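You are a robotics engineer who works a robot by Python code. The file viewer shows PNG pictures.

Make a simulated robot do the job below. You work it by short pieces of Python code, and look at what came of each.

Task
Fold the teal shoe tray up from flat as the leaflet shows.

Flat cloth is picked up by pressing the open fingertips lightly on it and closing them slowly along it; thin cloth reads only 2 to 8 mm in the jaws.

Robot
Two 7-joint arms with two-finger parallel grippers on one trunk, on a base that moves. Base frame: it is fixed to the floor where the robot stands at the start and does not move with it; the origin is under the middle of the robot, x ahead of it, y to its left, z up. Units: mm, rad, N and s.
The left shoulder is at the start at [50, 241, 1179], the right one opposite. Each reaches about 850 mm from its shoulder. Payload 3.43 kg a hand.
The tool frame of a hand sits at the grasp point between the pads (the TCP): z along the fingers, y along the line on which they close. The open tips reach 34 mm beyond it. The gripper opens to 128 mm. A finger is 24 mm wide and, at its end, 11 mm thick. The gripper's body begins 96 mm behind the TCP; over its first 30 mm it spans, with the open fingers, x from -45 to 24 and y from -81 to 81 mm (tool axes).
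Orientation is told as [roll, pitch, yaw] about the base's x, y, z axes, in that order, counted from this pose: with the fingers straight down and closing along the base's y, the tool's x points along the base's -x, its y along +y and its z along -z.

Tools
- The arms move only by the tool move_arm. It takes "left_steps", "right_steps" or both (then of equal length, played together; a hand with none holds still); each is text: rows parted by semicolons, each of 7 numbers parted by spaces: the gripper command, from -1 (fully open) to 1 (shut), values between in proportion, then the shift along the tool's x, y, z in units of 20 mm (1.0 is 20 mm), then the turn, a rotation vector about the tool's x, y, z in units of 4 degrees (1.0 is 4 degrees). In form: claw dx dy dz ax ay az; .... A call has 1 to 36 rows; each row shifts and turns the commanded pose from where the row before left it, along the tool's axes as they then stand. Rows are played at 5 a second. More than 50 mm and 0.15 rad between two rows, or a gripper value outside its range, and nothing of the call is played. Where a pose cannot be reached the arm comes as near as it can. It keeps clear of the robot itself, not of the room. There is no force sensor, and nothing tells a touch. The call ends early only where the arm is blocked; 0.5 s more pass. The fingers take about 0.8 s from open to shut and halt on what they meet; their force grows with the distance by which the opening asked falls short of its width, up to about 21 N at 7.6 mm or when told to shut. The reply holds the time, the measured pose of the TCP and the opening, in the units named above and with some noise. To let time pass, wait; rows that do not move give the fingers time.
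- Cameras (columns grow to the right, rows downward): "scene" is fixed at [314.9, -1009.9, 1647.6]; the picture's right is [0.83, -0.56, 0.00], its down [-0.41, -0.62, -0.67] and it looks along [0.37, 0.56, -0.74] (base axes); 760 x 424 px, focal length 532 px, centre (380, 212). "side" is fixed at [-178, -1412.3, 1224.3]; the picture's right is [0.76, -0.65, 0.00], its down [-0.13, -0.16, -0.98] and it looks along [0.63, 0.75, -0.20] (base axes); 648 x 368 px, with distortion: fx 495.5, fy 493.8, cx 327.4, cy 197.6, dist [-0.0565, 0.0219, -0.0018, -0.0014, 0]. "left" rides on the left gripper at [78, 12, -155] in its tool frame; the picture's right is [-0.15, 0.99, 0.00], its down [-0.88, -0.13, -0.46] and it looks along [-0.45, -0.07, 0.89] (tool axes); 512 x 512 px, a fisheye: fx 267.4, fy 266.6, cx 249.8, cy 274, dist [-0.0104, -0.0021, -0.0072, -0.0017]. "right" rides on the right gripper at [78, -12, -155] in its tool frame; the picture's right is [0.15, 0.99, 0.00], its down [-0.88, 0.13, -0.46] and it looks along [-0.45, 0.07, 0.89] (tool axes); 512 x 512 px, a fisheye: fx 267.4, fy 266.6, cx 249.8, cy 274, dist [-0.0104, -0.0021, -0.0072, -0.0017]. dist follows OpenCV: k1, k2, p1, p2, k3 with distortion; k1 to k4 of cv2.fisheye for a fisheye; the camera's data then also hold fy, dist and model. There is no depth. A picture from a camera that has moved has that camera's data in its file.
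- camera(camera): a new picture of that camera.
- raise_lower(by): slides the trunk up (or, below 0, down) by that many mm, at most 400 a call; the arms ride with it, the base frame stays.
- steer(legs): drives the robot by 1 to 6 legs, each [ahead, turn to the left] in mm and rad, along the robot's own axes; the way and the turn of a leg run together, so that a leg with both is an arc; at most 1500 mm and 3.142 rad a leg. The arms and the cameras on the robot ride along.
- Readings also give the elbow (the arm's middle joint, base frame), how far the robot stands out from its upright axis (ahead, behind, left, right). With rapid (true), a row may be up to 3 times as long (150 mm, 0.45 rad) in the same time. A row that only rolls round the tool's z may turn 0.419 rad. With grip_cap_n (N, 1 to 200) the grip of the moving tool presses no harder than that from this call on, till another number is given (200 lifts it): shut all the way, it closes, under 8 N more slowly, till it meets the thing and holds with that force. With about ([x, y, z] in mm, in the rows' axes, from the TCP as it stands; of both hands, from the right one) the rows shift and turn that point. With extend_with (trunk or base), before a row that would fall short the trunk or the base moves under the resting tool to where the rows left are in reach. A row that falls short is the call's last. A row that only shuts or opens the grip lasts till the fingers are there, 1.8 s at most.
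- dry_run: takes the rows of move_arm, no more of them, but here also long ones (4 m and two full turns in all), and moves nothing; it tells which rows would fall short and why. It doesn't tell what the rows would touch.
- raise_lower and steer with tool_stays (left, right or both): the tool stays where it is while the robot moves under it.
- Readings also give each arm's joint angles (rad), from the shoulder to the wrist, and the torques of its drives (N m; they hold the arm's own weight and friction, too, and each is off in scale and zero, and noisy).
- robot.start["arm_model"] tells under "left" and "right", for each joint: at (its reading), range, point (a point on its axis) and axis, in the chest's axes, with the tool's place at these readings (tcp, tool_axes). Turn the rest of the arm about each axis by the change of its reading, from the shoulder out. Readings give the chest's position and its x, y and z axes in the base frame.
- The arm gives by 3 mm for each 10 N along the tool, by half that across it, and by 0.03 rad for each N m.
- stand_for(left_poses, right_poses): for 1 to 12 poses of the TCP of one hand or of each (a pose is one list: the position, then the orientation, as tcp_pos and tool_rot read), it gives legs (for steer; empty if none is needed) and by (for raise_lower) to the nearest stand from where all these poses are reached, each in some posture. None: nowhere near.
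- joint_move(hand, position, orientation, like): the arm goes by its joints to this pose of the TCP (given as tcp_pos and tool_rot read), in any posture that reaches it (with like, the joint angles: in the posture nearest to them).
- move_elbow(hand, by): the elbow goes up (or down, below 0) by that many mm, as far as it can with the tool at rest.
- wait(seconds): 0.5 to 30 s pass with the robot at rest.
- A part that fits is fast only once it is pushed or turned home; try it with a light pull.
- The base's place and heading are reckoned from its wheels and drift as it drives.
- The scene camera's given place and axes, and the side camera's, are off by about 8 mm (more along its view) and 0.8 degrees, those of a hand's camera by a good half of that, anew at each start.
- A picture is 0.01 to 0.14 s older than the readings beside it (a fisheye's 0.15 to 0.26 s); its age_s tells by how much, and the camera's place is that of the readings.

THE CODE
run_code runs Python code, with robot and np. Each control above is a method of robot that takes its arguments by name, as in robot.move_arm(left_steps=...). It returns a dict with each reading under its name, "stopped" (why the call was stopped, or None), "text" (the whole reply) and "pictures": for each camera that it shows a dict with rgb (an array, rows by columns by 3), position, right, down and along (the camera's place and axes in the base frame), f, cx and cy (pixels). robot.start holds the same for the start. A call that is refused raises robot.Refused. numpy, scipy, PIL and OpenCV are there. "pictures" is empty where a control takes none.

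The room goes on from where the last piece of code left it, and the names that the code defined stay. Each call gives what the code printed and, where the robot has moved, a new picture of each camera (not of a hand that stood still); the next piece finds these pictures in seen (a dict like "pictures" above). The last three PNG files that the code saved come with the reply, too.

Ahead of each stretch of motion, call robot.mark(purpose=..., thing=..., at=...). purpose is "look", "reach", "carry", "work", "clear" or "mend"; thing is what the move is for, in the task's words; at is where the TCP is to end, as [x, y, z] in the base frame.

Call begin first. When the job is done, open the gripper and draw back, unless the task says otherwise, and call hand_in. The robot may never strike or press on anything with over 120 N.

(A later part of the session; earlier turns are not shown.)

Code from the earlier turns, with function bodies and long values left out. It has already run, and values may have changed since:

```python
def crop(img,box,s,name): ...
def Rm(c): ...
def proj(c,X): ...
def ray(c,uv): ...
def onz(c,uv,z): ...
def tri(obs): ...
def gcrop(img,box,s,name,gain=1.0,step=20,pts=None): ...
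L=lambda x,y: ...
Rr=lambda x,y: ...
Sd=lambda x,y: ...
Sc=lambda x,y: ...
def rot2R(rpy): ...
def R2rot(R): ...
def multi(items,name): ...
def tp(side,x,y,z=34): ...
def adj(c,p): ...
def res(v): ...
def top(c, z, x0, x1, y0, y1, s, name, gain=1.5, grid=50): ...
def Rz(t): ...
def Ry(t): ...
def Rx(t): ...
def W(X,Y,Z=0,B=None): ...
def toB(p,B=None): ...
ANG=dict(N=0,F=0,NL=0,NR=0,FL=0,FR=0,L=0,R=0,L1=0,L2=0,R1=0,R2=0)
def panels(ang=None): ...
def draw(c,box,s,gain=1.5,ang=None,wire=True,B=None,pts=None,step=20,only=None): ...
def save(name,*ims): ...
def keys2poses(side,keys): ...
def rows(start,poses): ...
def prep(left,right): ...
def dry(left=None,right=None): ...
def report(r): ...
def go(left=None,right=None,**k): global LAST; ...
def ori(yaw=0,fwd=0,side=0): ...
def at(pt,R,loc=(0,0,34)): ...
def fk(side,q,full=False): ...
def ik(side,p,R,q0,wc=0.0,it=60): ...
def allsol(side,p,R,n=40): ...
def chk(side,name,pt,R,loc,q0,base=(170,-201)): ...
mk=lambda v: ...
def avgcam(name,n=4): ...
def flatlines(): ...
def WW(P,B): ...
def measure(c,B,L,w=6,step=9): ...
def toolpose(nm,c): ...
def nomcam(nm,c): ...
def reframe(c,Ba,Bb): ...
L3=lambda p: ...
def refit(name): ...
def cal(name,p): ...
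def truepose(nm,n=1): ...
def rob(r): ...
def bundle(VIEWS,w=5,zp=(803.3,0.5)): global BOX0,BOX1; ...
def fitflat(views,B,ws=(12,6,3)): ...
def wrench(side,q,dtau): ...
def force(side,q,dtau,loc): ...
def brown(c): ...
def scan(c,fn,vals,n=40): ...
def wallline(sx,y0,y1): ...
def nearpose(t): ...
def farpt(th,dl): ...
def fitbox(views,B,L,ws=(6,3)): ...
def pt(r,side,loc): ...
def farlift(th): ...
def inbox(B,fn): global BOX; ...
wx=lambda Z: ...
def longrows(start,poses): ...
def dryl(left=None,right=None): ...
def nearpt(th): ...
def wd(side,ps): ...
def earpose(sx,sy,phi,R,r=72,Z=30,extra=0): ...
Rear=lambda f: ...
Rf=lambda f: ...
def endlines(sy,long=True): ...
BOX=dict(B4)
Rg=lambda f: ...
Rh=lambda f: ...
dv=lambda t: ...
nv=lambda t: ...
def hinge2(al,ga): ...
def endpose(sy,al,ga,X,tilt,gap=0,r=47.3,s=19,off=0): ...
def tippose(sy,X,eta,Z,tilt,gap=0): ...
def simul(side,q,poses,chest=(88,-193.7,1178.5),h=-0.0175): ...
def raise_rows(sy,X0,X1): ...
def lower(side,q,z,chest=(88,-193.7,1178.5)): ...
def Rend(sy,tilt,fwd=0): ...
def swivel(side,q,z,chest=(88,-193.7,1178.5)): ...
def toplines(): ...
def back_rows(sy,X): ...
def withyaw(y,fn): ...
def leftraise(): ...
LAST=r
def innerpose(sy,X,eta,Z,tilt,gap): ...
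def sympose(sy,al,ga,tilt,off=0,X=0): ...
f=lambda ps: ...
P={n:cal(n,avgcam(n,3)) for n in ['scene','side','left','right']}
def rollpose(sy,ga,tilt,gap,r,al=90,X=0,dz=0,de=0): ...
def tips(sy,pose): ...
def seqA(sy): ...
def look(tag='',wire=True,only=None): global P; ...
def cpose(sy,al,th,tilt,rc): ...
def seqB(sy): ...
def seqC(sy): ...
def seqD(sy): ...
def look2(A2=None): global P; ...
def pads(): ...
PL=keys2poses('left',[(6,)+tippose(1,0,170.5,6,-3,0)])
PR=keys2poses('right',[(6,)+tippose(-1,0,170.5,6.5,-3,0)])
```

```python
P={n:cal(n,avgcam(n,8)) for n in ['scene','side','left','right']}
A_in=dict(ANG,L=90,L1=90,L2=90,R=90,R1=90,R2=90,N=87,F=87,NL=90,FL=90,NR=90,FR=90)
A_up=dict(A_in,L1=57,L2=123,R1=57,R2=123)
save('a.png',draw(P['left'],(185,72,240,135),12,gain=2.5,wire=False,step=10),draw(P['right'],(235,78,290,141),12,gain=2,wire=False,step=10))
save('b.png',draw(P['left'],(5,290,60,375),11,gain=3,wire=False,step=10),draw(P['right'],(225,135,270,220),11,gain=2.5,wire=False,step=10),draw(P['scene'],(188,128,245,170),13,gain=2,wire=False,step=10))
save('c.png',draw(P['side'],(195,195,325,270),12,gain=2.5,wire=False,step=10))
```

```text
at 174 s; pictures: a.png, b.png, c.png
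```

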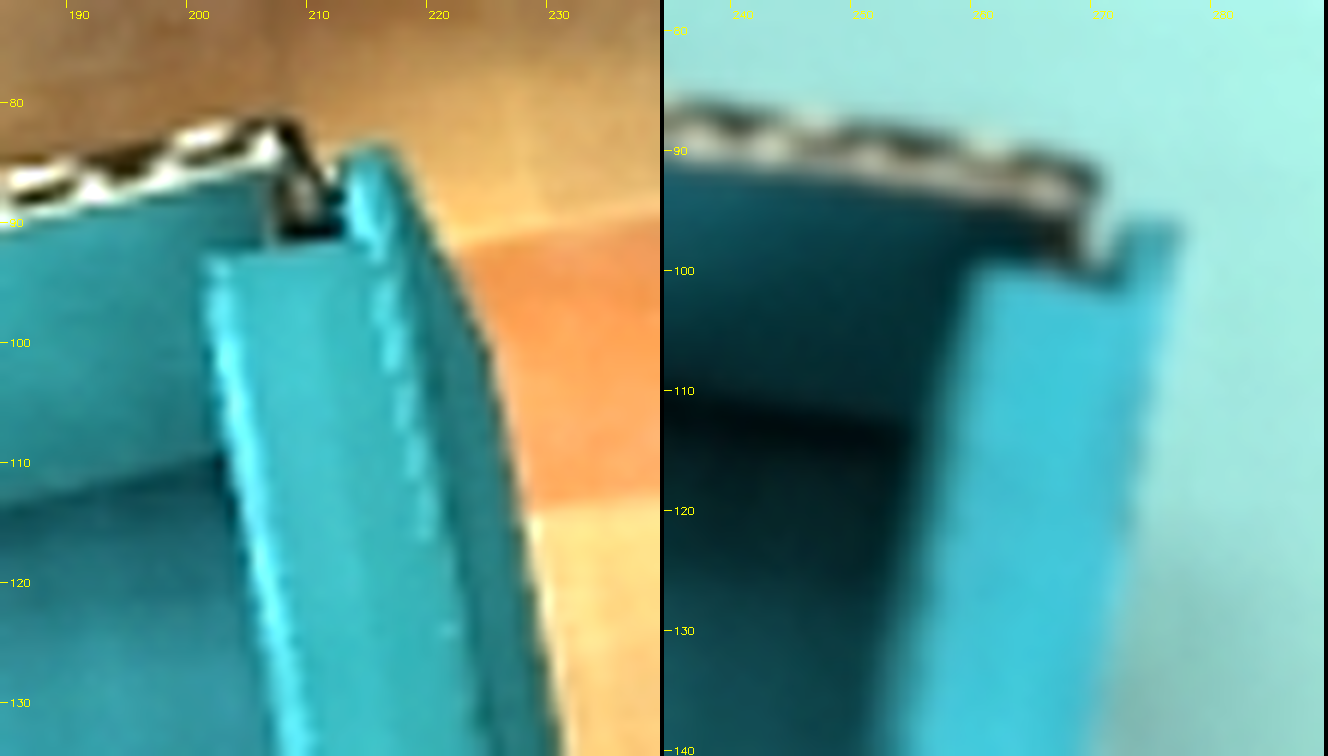

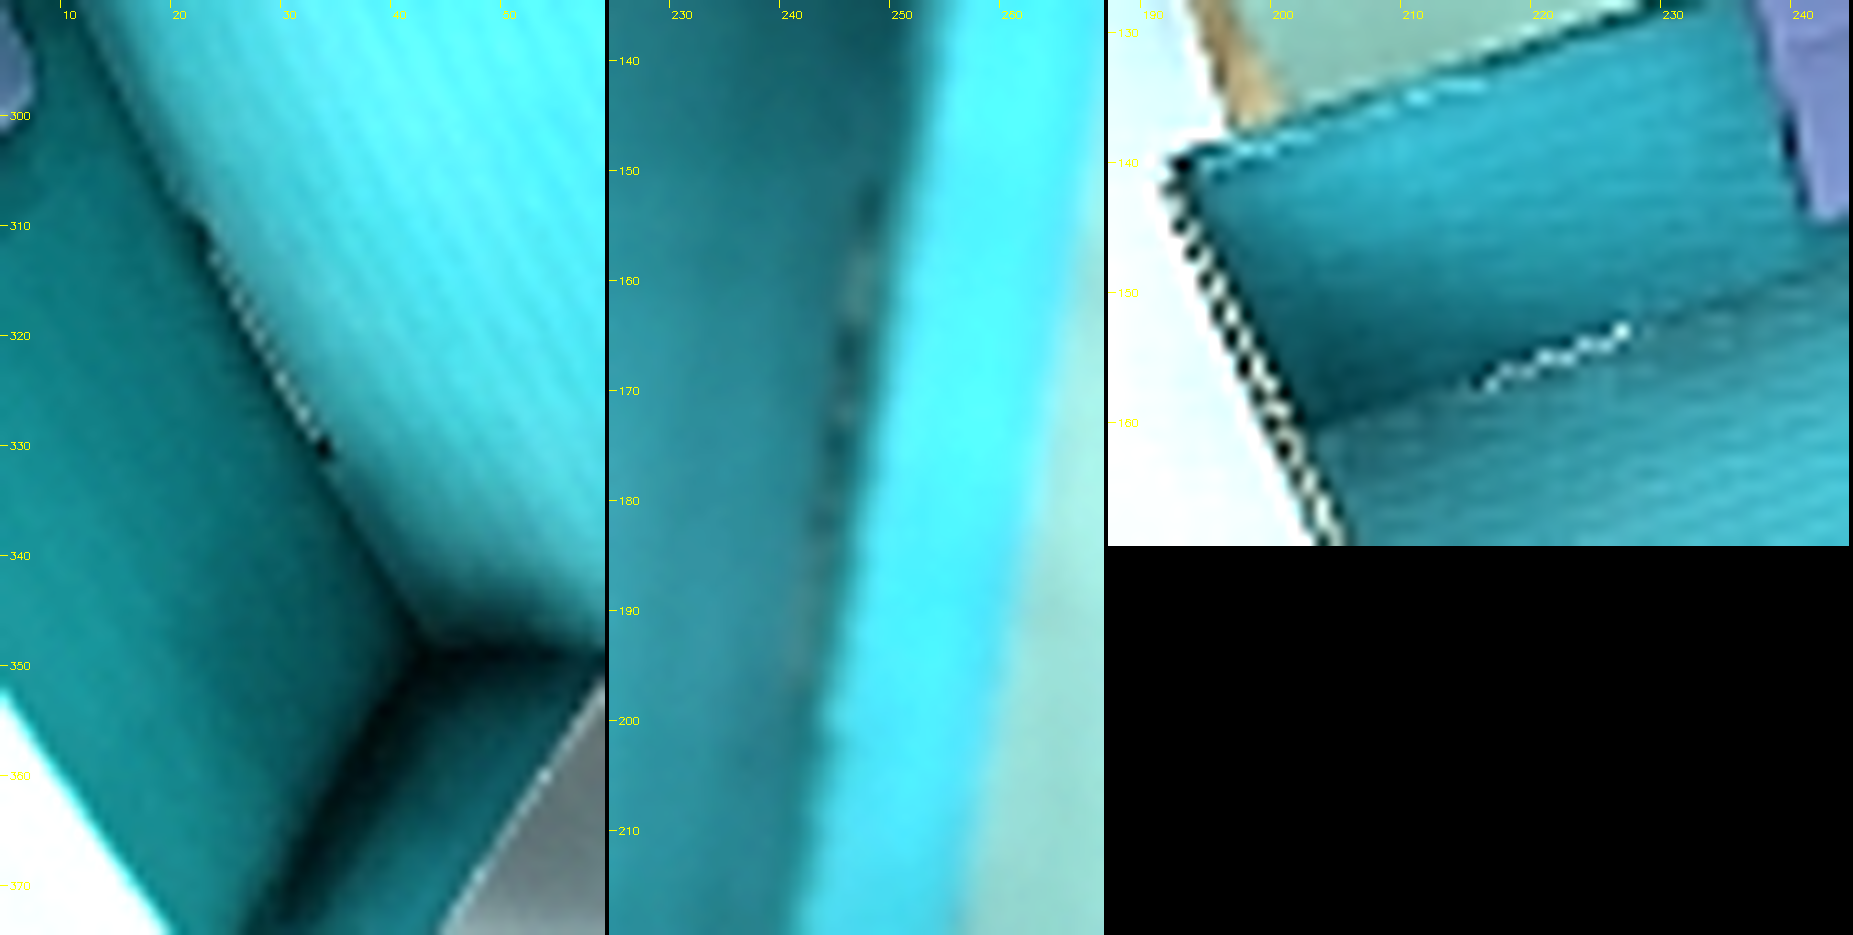

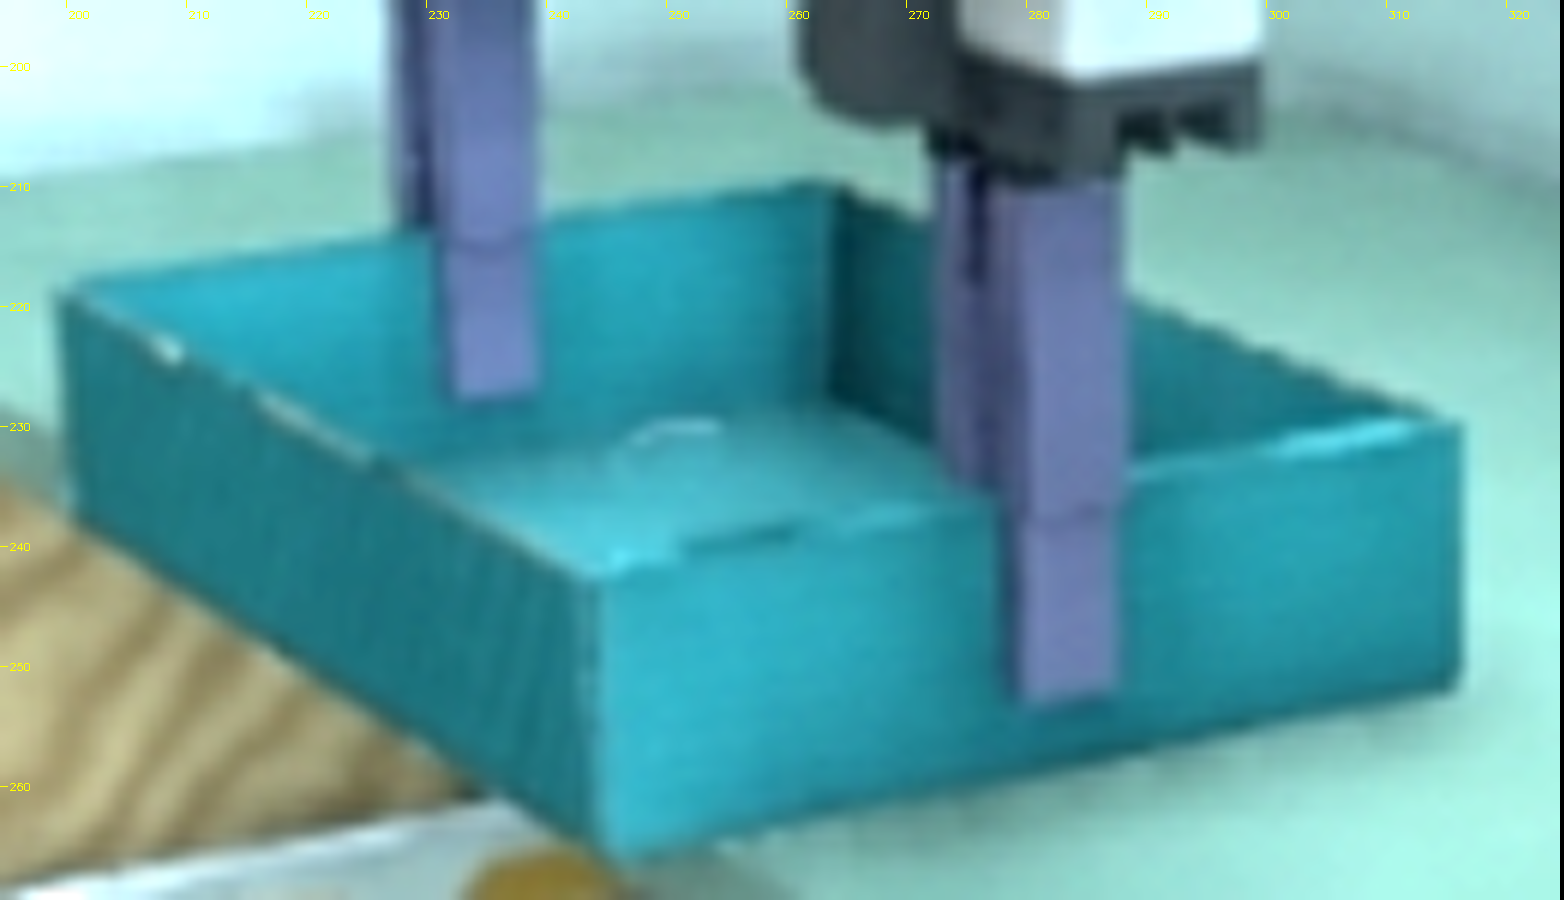

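```python
BOX['y']-=0.5
def seqE(sy):
    s='left' if sy>0 else 'right'
    a=keys2poses(s,[(3,)+tippose(sy,0,157,20,-0.3,0),(5,)+tippose(sy,8,156.5,24,0,0),(9,)+tippose(sy,47,156.5,24,0,0),(12,)+tippose(sy,55,156,18.5,0,0)])
    return a+[tippose(sy,55,156,18.5,0,0)]+[tippose(sy,55,155.8,18.5,0,18)]*4
PL=seqE(1);PR=seqE(-1)
for s,PP in(('left',PL),('right',PR)):
    o=simul(s,np.array(LAST[s+'_joint angles']),PP)
    for i in (0,16): print(s,o[i][0].round(2),o[i][1].round(0),np.round(o[i][2],3))
if dryl(PL,PR):
    robot.mark(purpose='carry',thing='teal shoe tray',at=L3(PL[-1][0]))
    r=go(PL,PR)
    c0=W(55,0,0);BOX['x'],BOX['y']=float(c0[0]),float(c0[1])
    pads()
    P={n:cal(n,avgcam(n,6)) for n in ['scene','side','left','right']}
    save('a.png',draw(P['left'],(170,65,300,290),4.2,gain=2.5,ang=A_in,only=['L','Li','N','floor']),draw(P['right'],(190,70,320,295),4.2,gain=2,ang=A_in,only=['R','Ri','F','floor']))
    save('b.png',draw(P['left'],(5,290,60,375),11,gain=3,wire=False,step=10),draw(P['right'],(225,135,270,220),11,gain=2.5,wire=False,step=10),draw(P['scene'],(208,118,270,165),12,gain=2,wire=False,step=10))
    save('c.png',draw(P['side'],(205,190,335,265),12,gain=2.5,wire=False,step=10))
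```

```text
left [ 1.05  0.51 -1.11  1.52 -2.06  1.75 -2.36] [ 391.  177. 1047.] 0.0
left [ 1.14  0.38 -1.1   1.23 -2.05  1.7  -2.5 ] [ 415.  139. 1063.] 0.0
right [ 1.28  0.6  -1.47  1.64 -1.83  1.55  1.12] [ 388. -598. 1103.] 0.0
right [ 1.31  0.5  -1.44  1.38 -1.79  1.53  0.95] [ 404. -571. 1109.] 0.0
every row is in reach 
left tcp [648.2 -51.  854.8] rot [-0.002, 0.003, -0.097] gap 17.7 | err [ 0.6 -1.8 -0.7] [-0.002  0.003  0.002] | tip(box) [ 55.6 154.   17.8]
    q [1.14, 0.38, -1.11, 1.232, -2.044, 1.693, -2.492] tau [14.37, 0.31, 5.02, 2.33, 0.05, -0.02, 0.03] elbow [417.9, 140.6, 1065.4]
right tcp [ 616.3 -358.7  854.4] rot [-0.001, -0.003, 3.04] gap 17.8 | err [-0.5  0.6 -1.1] [ 0.001  0.003 -0.003] | tip(box) [  54.3 -155.2   17.4]
    q [1.304, 0.504, -1.438, 1.388, -1.796, 1.529, 0.955] tau [14.61, 1.04, 6.38, 1.24, 0.04, 0.09, -0.01] elbow [403.6, -572.1, 1106.4]
t 177.5 stopped None chest [90.5, -192.9, 1179.3]
left 17.7 [  0.7 145.1  17.8] [  0.6 162.8  17.8]
right 17.8 [  -0.7 -146.3   17.4] [  -0.7 -164.1   17.4]
at 178 s; pictures: scene, right, left, side, a.png, b.png, c.png
```

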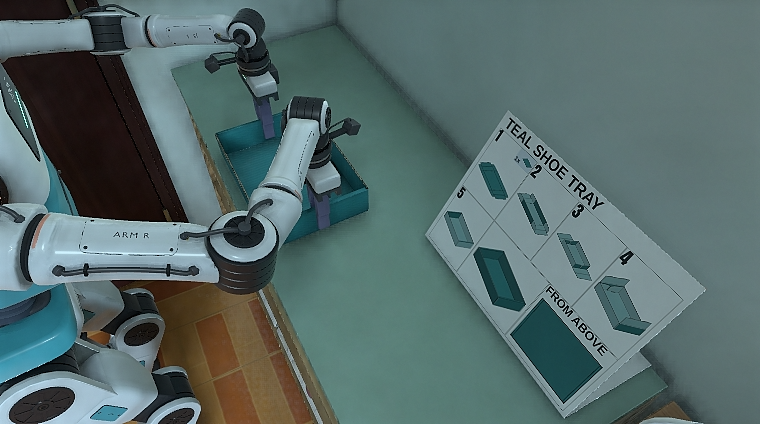

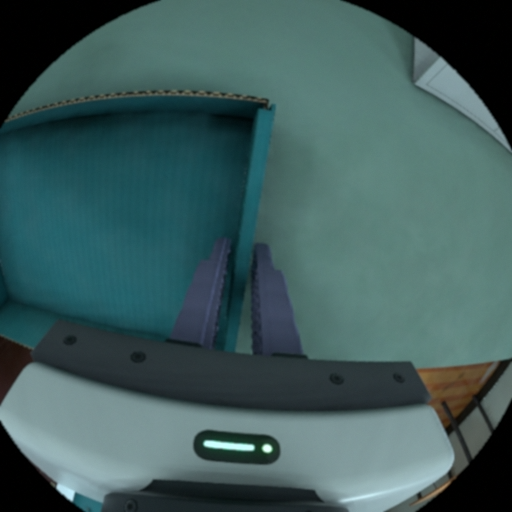

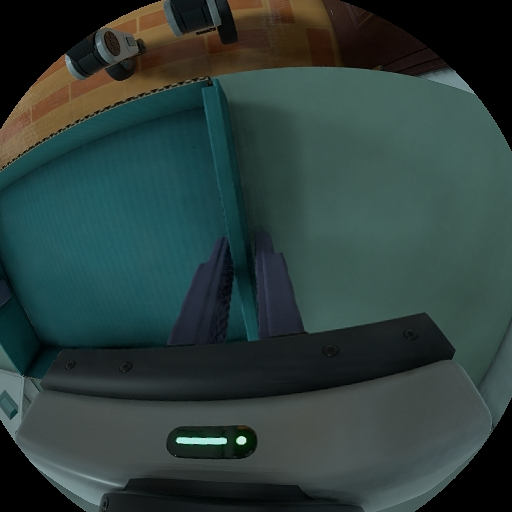

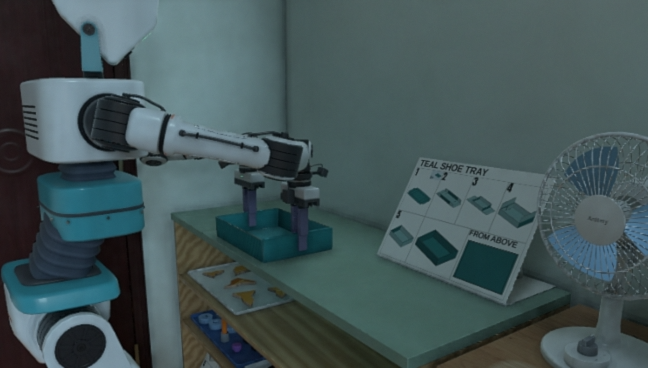

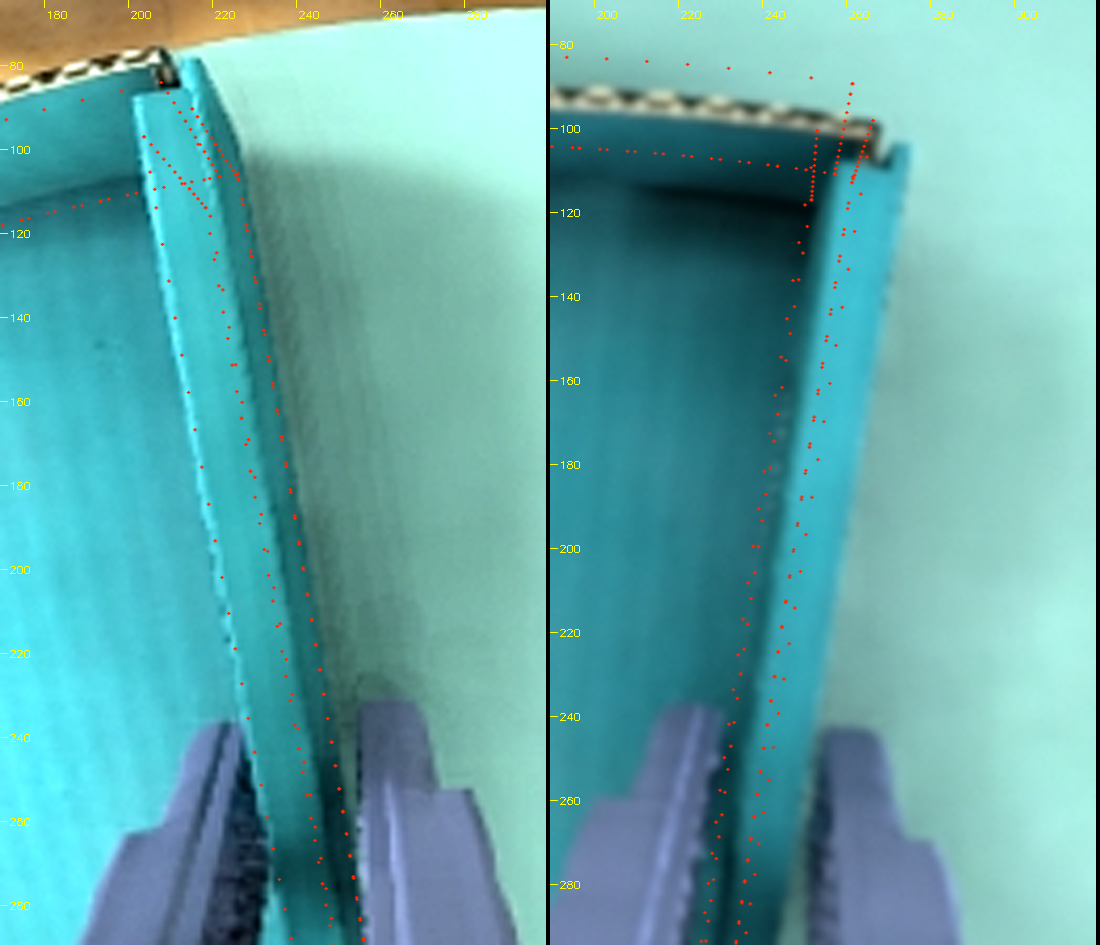

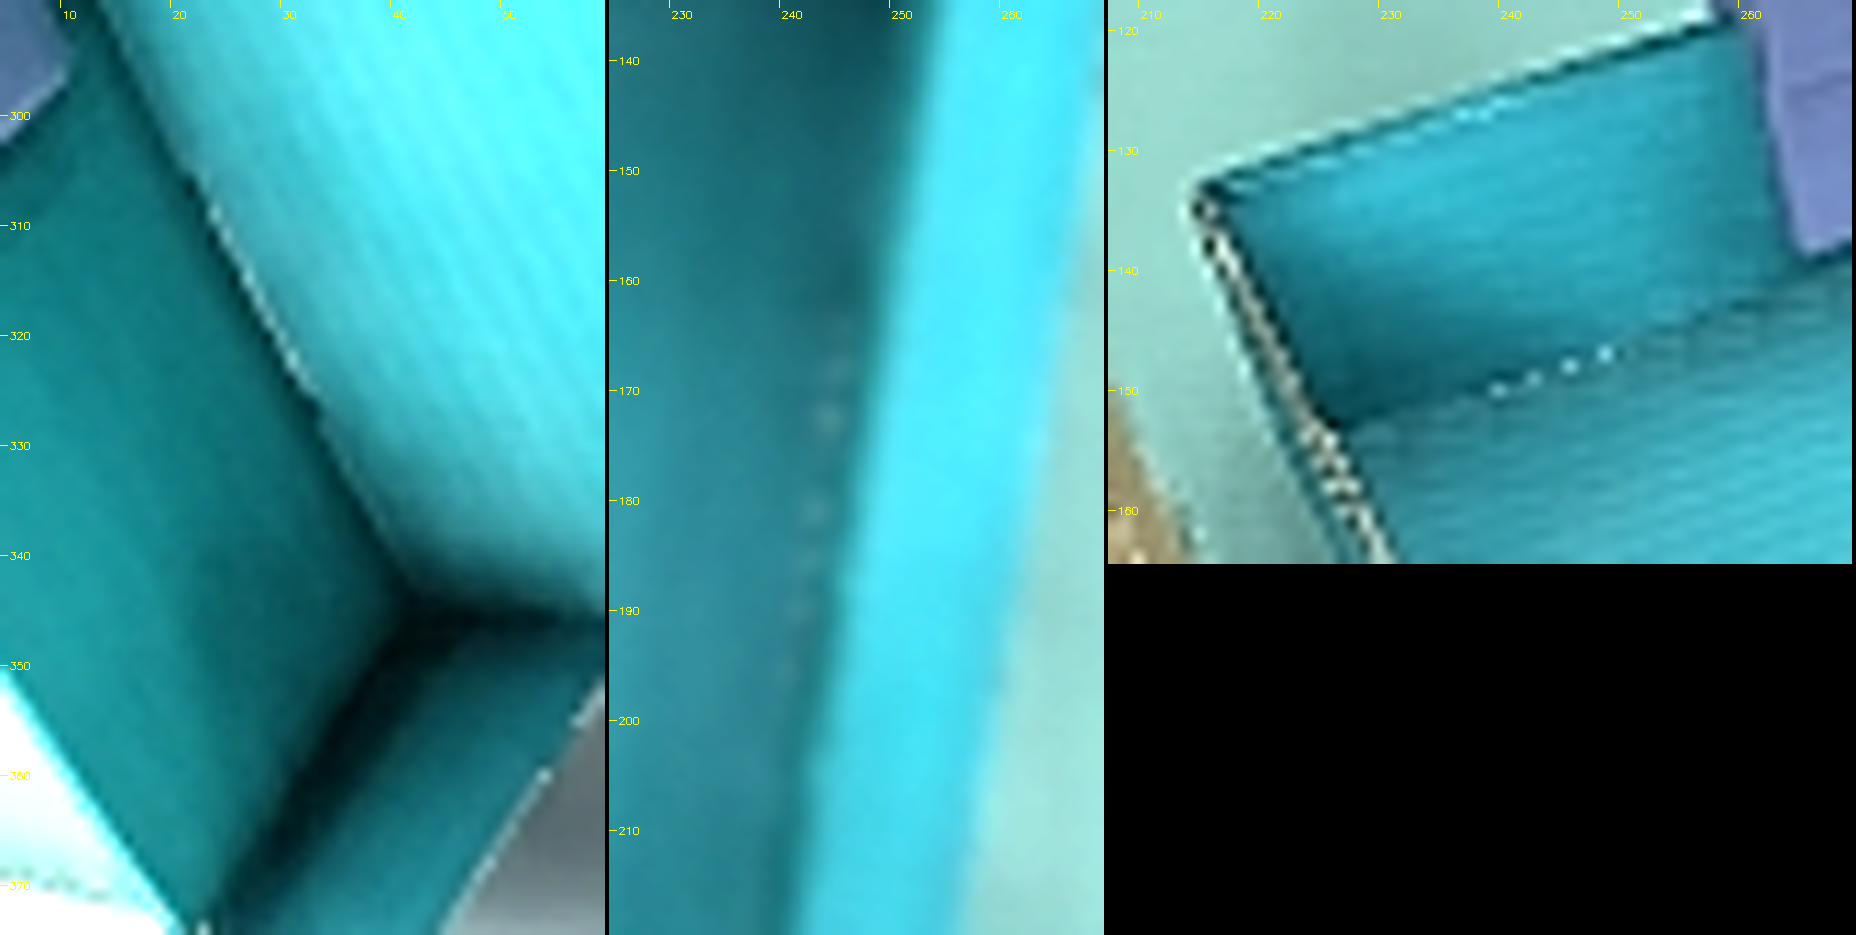

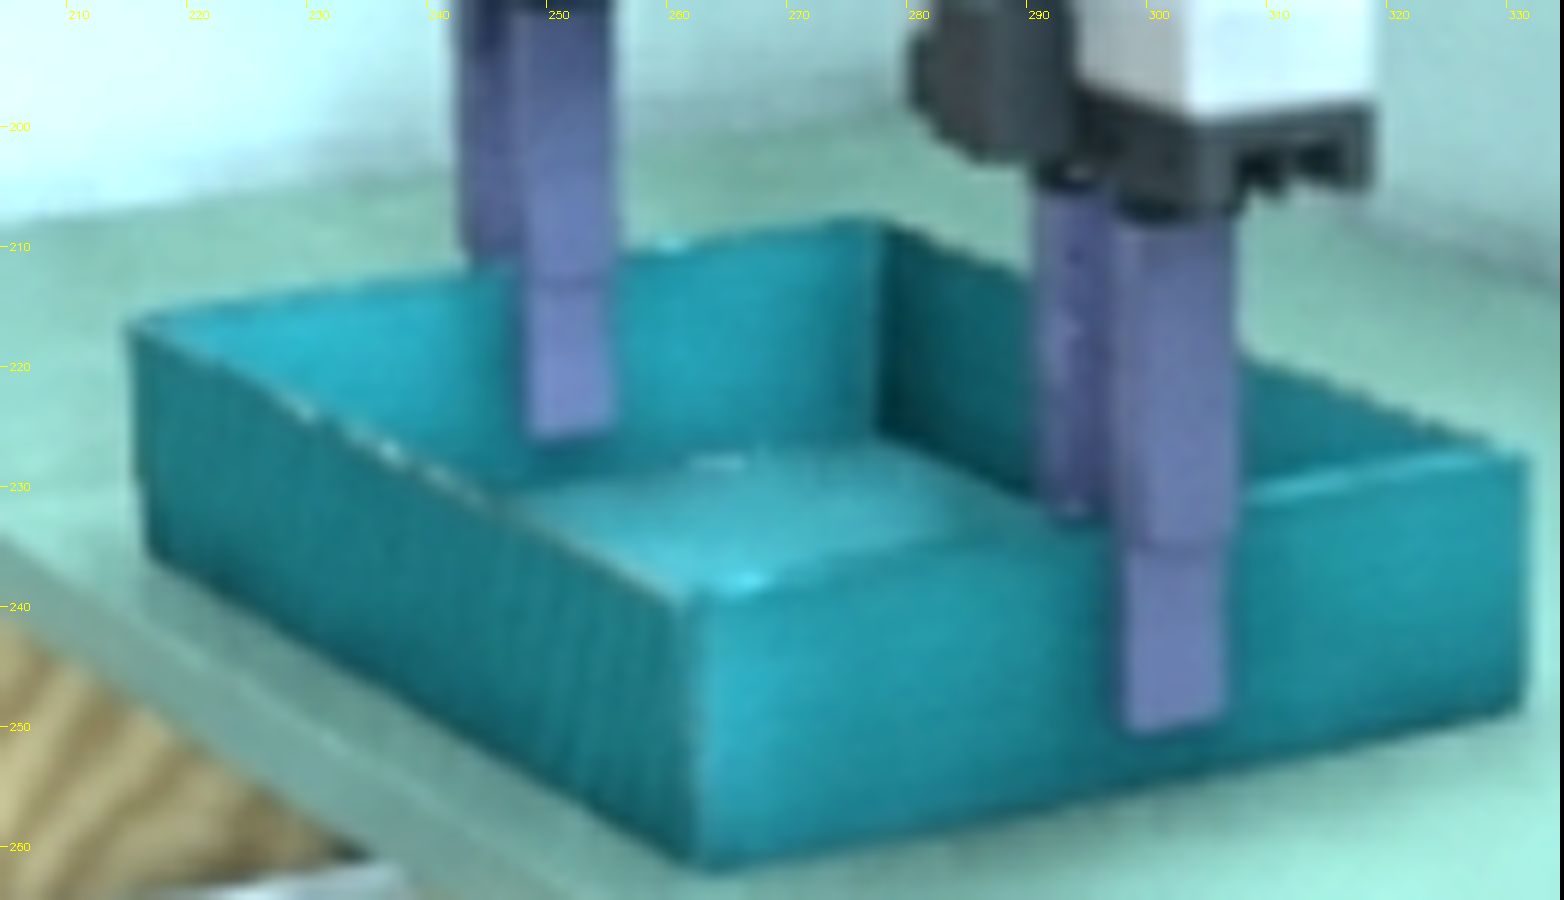

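```python
c0=W(-4.5,-0.85,0);BOX['x'],BOX['y']=float(c0[0]),float(c0[1])
P1=P
def seqF(sy):
    s='left' if sy>0 else 'right'
    a=keys2poses(s,[(4,)+tippose(sy,3.5,155.2,68,0,18),(5,)+tippose(sy,2.5,154.5,73,0,18),(7,)+tippose(sy,0.5,152.2,73,0,18),(9,)+tippose(sy,0,152,66,0,18),(15,)+tippose(sy,0,152,45,0,18)])
    return [(p,R,g if i<4 else 0) for i,(p,R,g) in enumerate(a)]
PL=seqF(1);PR=seqF(-1)
for i,p in enumerate(PL): print(i+1,tips(1,p),p[2])
robot.mark(purpose='work',thing='tabs of the teal shoe tray',at=L3(PL[-1][0]))
r=go(PL,PR)
pads()
def look3():
    global P
    P={n:cal(n,avgcam(n,6)) for n in ['scene','side','left','right']}
    save('a.png',draw(P['left'],(0,60,320,400),2.8,gain=2.2,wire=False),draw(P['right'],(0,60,320,400),2.8,gain=1.8,wire=False))
    save('b.png',draw(P1['scene'],(208,118,270,165),12,gain=2,wire=False,step=10),draw(P['scene'],(208,118,270,165),12,gain=2,wire=False,step=10))
    save('c.png',draw(P['side'],(205,190,335,265),12,gain=2.5,wire=False,step=10))
look3()
```

```text
1 [147.4  27.8 165.4  27.8] 18.0
2 [147.1  42.4 165.1  42.4] 18.0
3 [146.7  57.5 164.7  57.5] 18.0
4 [146.2  68.  164.2  68. ] 18.0
5 [154.5  73.  154.5  73. ] 0
6 [153.2  73.  153.2  73. ] 0
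7 [152.2  73.  152.2  73. ] 0
8 [152.1  70.4 152.1  70.4] 0
9 [152.  66. 152.  66.] 0
10 [152.   62.2 152.   62.2] 0
11 [152.   57.9 152.   57.9] 0
12 [152.   53.7 152.   53.7] 0
13 [152.   49.8 152.   49.8] 0
14 [152.   46.8 152.   46.8] 0
15 [152.  45. 152.  45.] 0
left tcp [642.8 -55.7 898.7] rot [-0.002, -0.011, -0.098] gap 0.0 | err [ 0.1 -2.3 16.7] [-0.003 -0.011  0.001] | tip(box) [  0.7 149.6  61.7]
    q [1.223, 0.394, -1.134, 1.283, -1.969, 1.744, -2.442] tau [2.81, -0.45, -1.55, -1.12, 0.0, -0.71, 0.05] elbow [424.0, 142.8, 1088.4]
right tcp [ 611.6 -354.5  900.3] rot [-0.002, 0.01, 3.043] gap 0.0 | err [-1.   1.4 18.3] [ 0.001 -0.01   0.   ] | tip(box) [  -0.8 -150.6   63.3]
    q [1.367, 0.51, -1.403, 1.433, -1.759, 1.606, 0.986] tau [2.62, -0.85, -2.18, -0.21, 0.14, -0.82, 0.08] elbow [407.8, -576.6, 1123.7]
t 180.8 stopped None chest [85.1, -194.3, 1178.3]
left 0.0 [  0.7 149.6  61.7] [  0.7 149.6  61.7]
right 0.0 [  -0.8 -150.6   63.3] [  -0.8 -150.6   63.3]
at 181 s; pictures: scene, right, left, side, a.png, b.png, c.png
```

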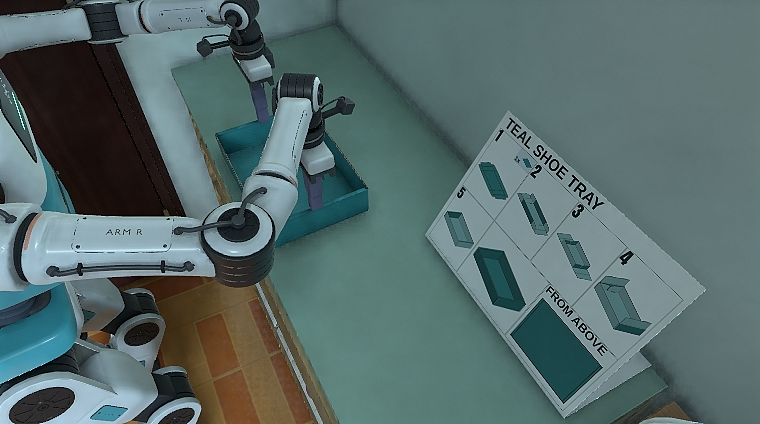

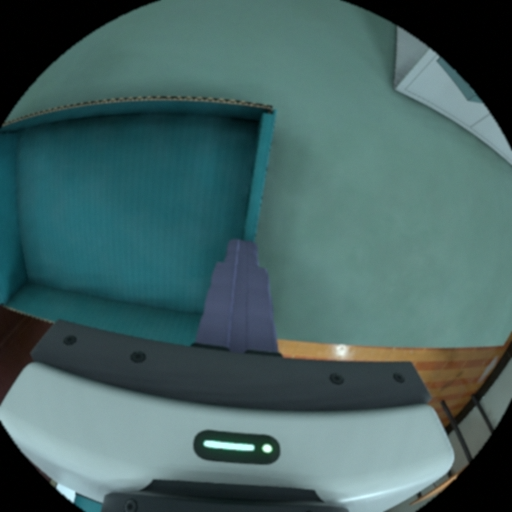

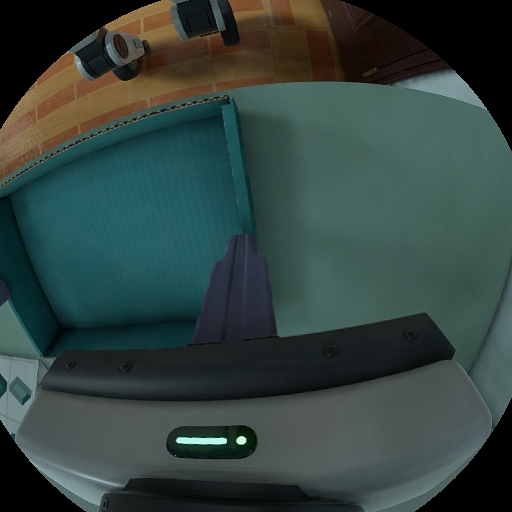

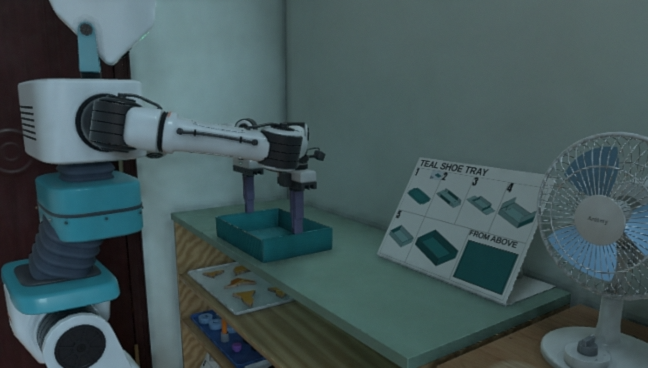

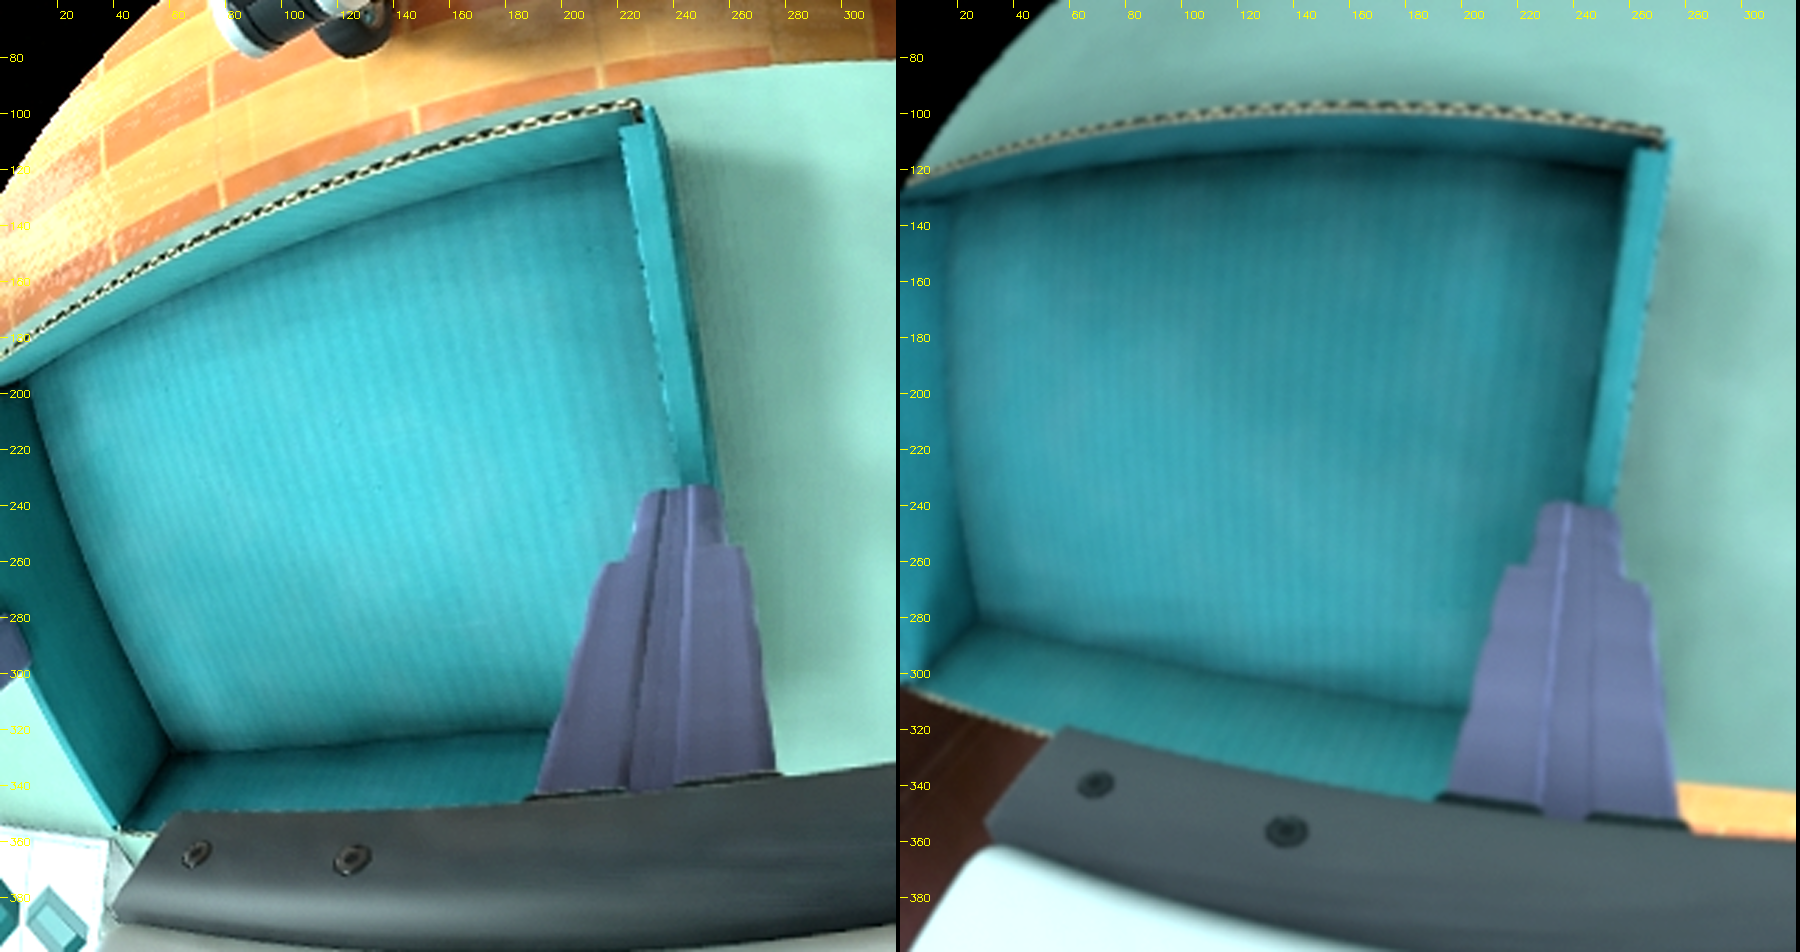

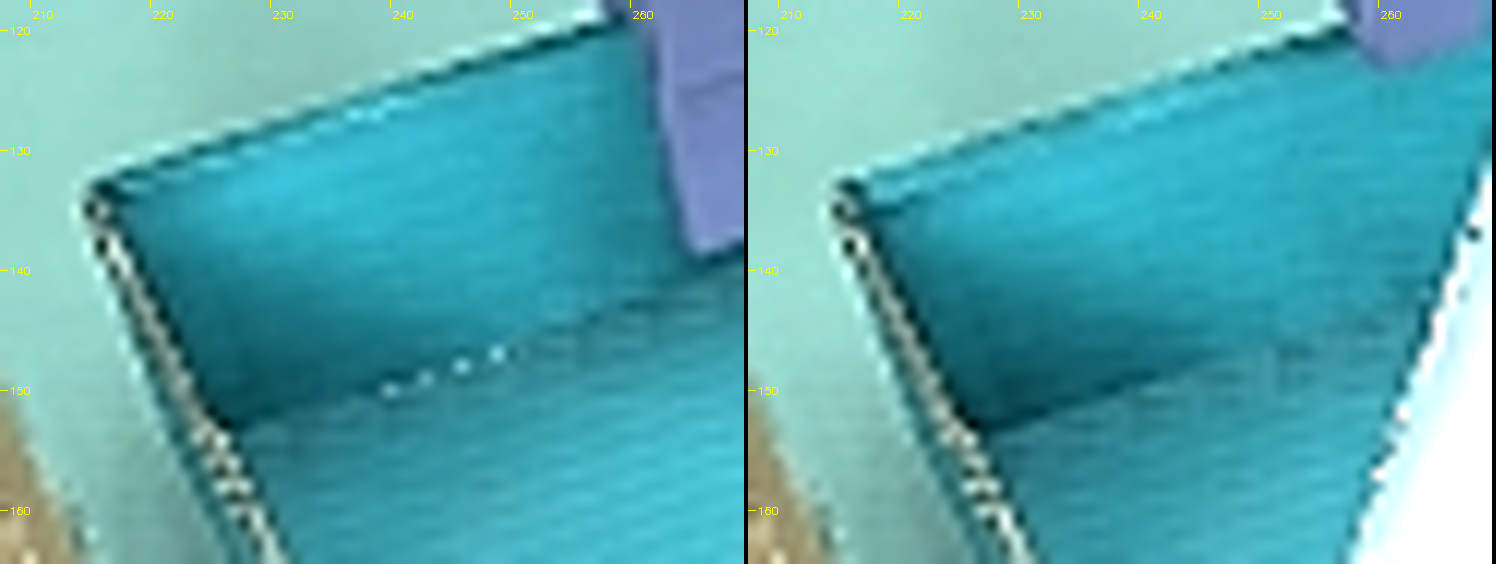

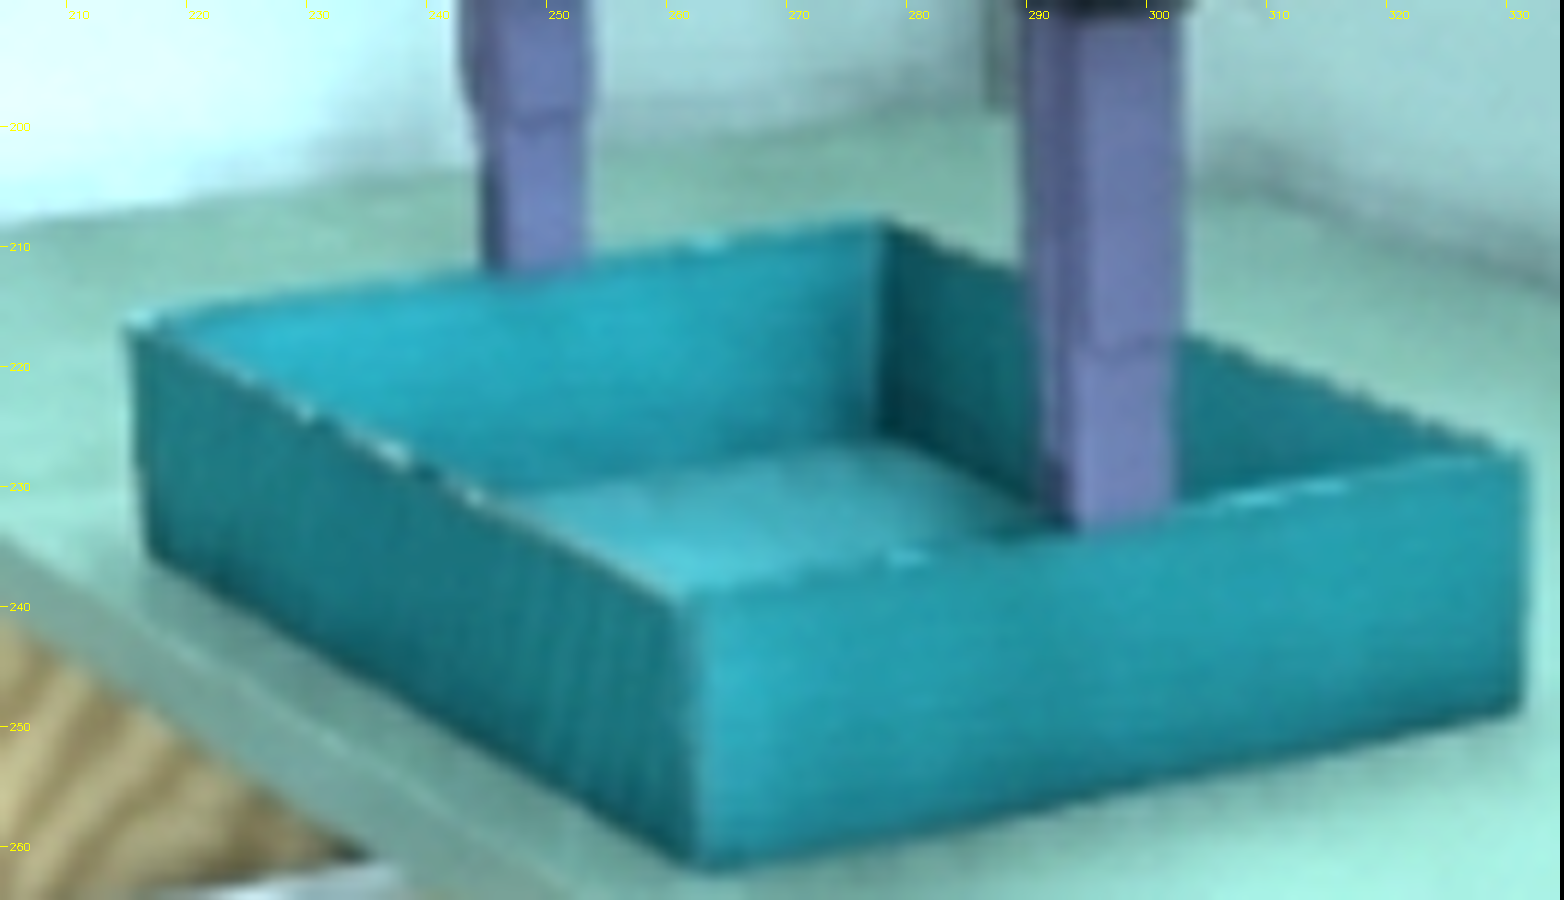

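```python
P2=P
def seqG(sy): return keys2poses('left' if sy>0 else 'right',[(3,)+tippose(sy,0,151.5,66,0,0),(6,)+tippose(sy,0,152,100,0,0)])
PL=seqG(1);PR=seqG(-1)
robot.mark(purpose='clear',thing='teal shoe tray',at=L3(PL[-1][0]))
r=go(PL,PR)
look3()
save('b.png',draw(P1['scene'],(208,118,270,165),10,gain=2,wire=False,step=10),draw(P2['scene'],(208,118,270,165),10,gain=2,wire=False,step=10),draw(P['scene'],(208,118,270,165),10,gain=2,wire=False,step=10))
```

```text
left tcp [643.1 -55.1 938.8] rot [0.0, 0.001, -0.096] gap 0.0 | err [ 0.4 -1.7  1.8] [0.    0.001 0.003] | tip(box) [  0.5 150.3 101.8]
    q [1.314, 0.412, -1.154, 1.309, -1.887, 1.801, -2.41] tau [15.22, -0.5, 5.62, 1.31, 0.15, 0.09, 0.0] elbow [429.3, 147.2, 1112.1]
right tcp [ 611.1 -356.7  936.8] rot [-0.004, -0.001, 3.039] gap 0.0 | err [-1.5 -0.8 -0.2] [ 0.004  0.001 -0.004] | tip(box) [  -1.5 -152.8   99.8]
    q [1.426, 0.52, -1.372, 1.456, -1.707, 1.679, 1.0] tau [14.78, -0.12, 6.38, 0.4, 0.06, 0.07, -0.03] elbow [409.5, -577.6, 1142.0]
t 182.6 stopped None chest [90.6, -194.3, 1179.3]
at 183 s; pictures: scene, right, left, side, a.png, c.png, b.png
```

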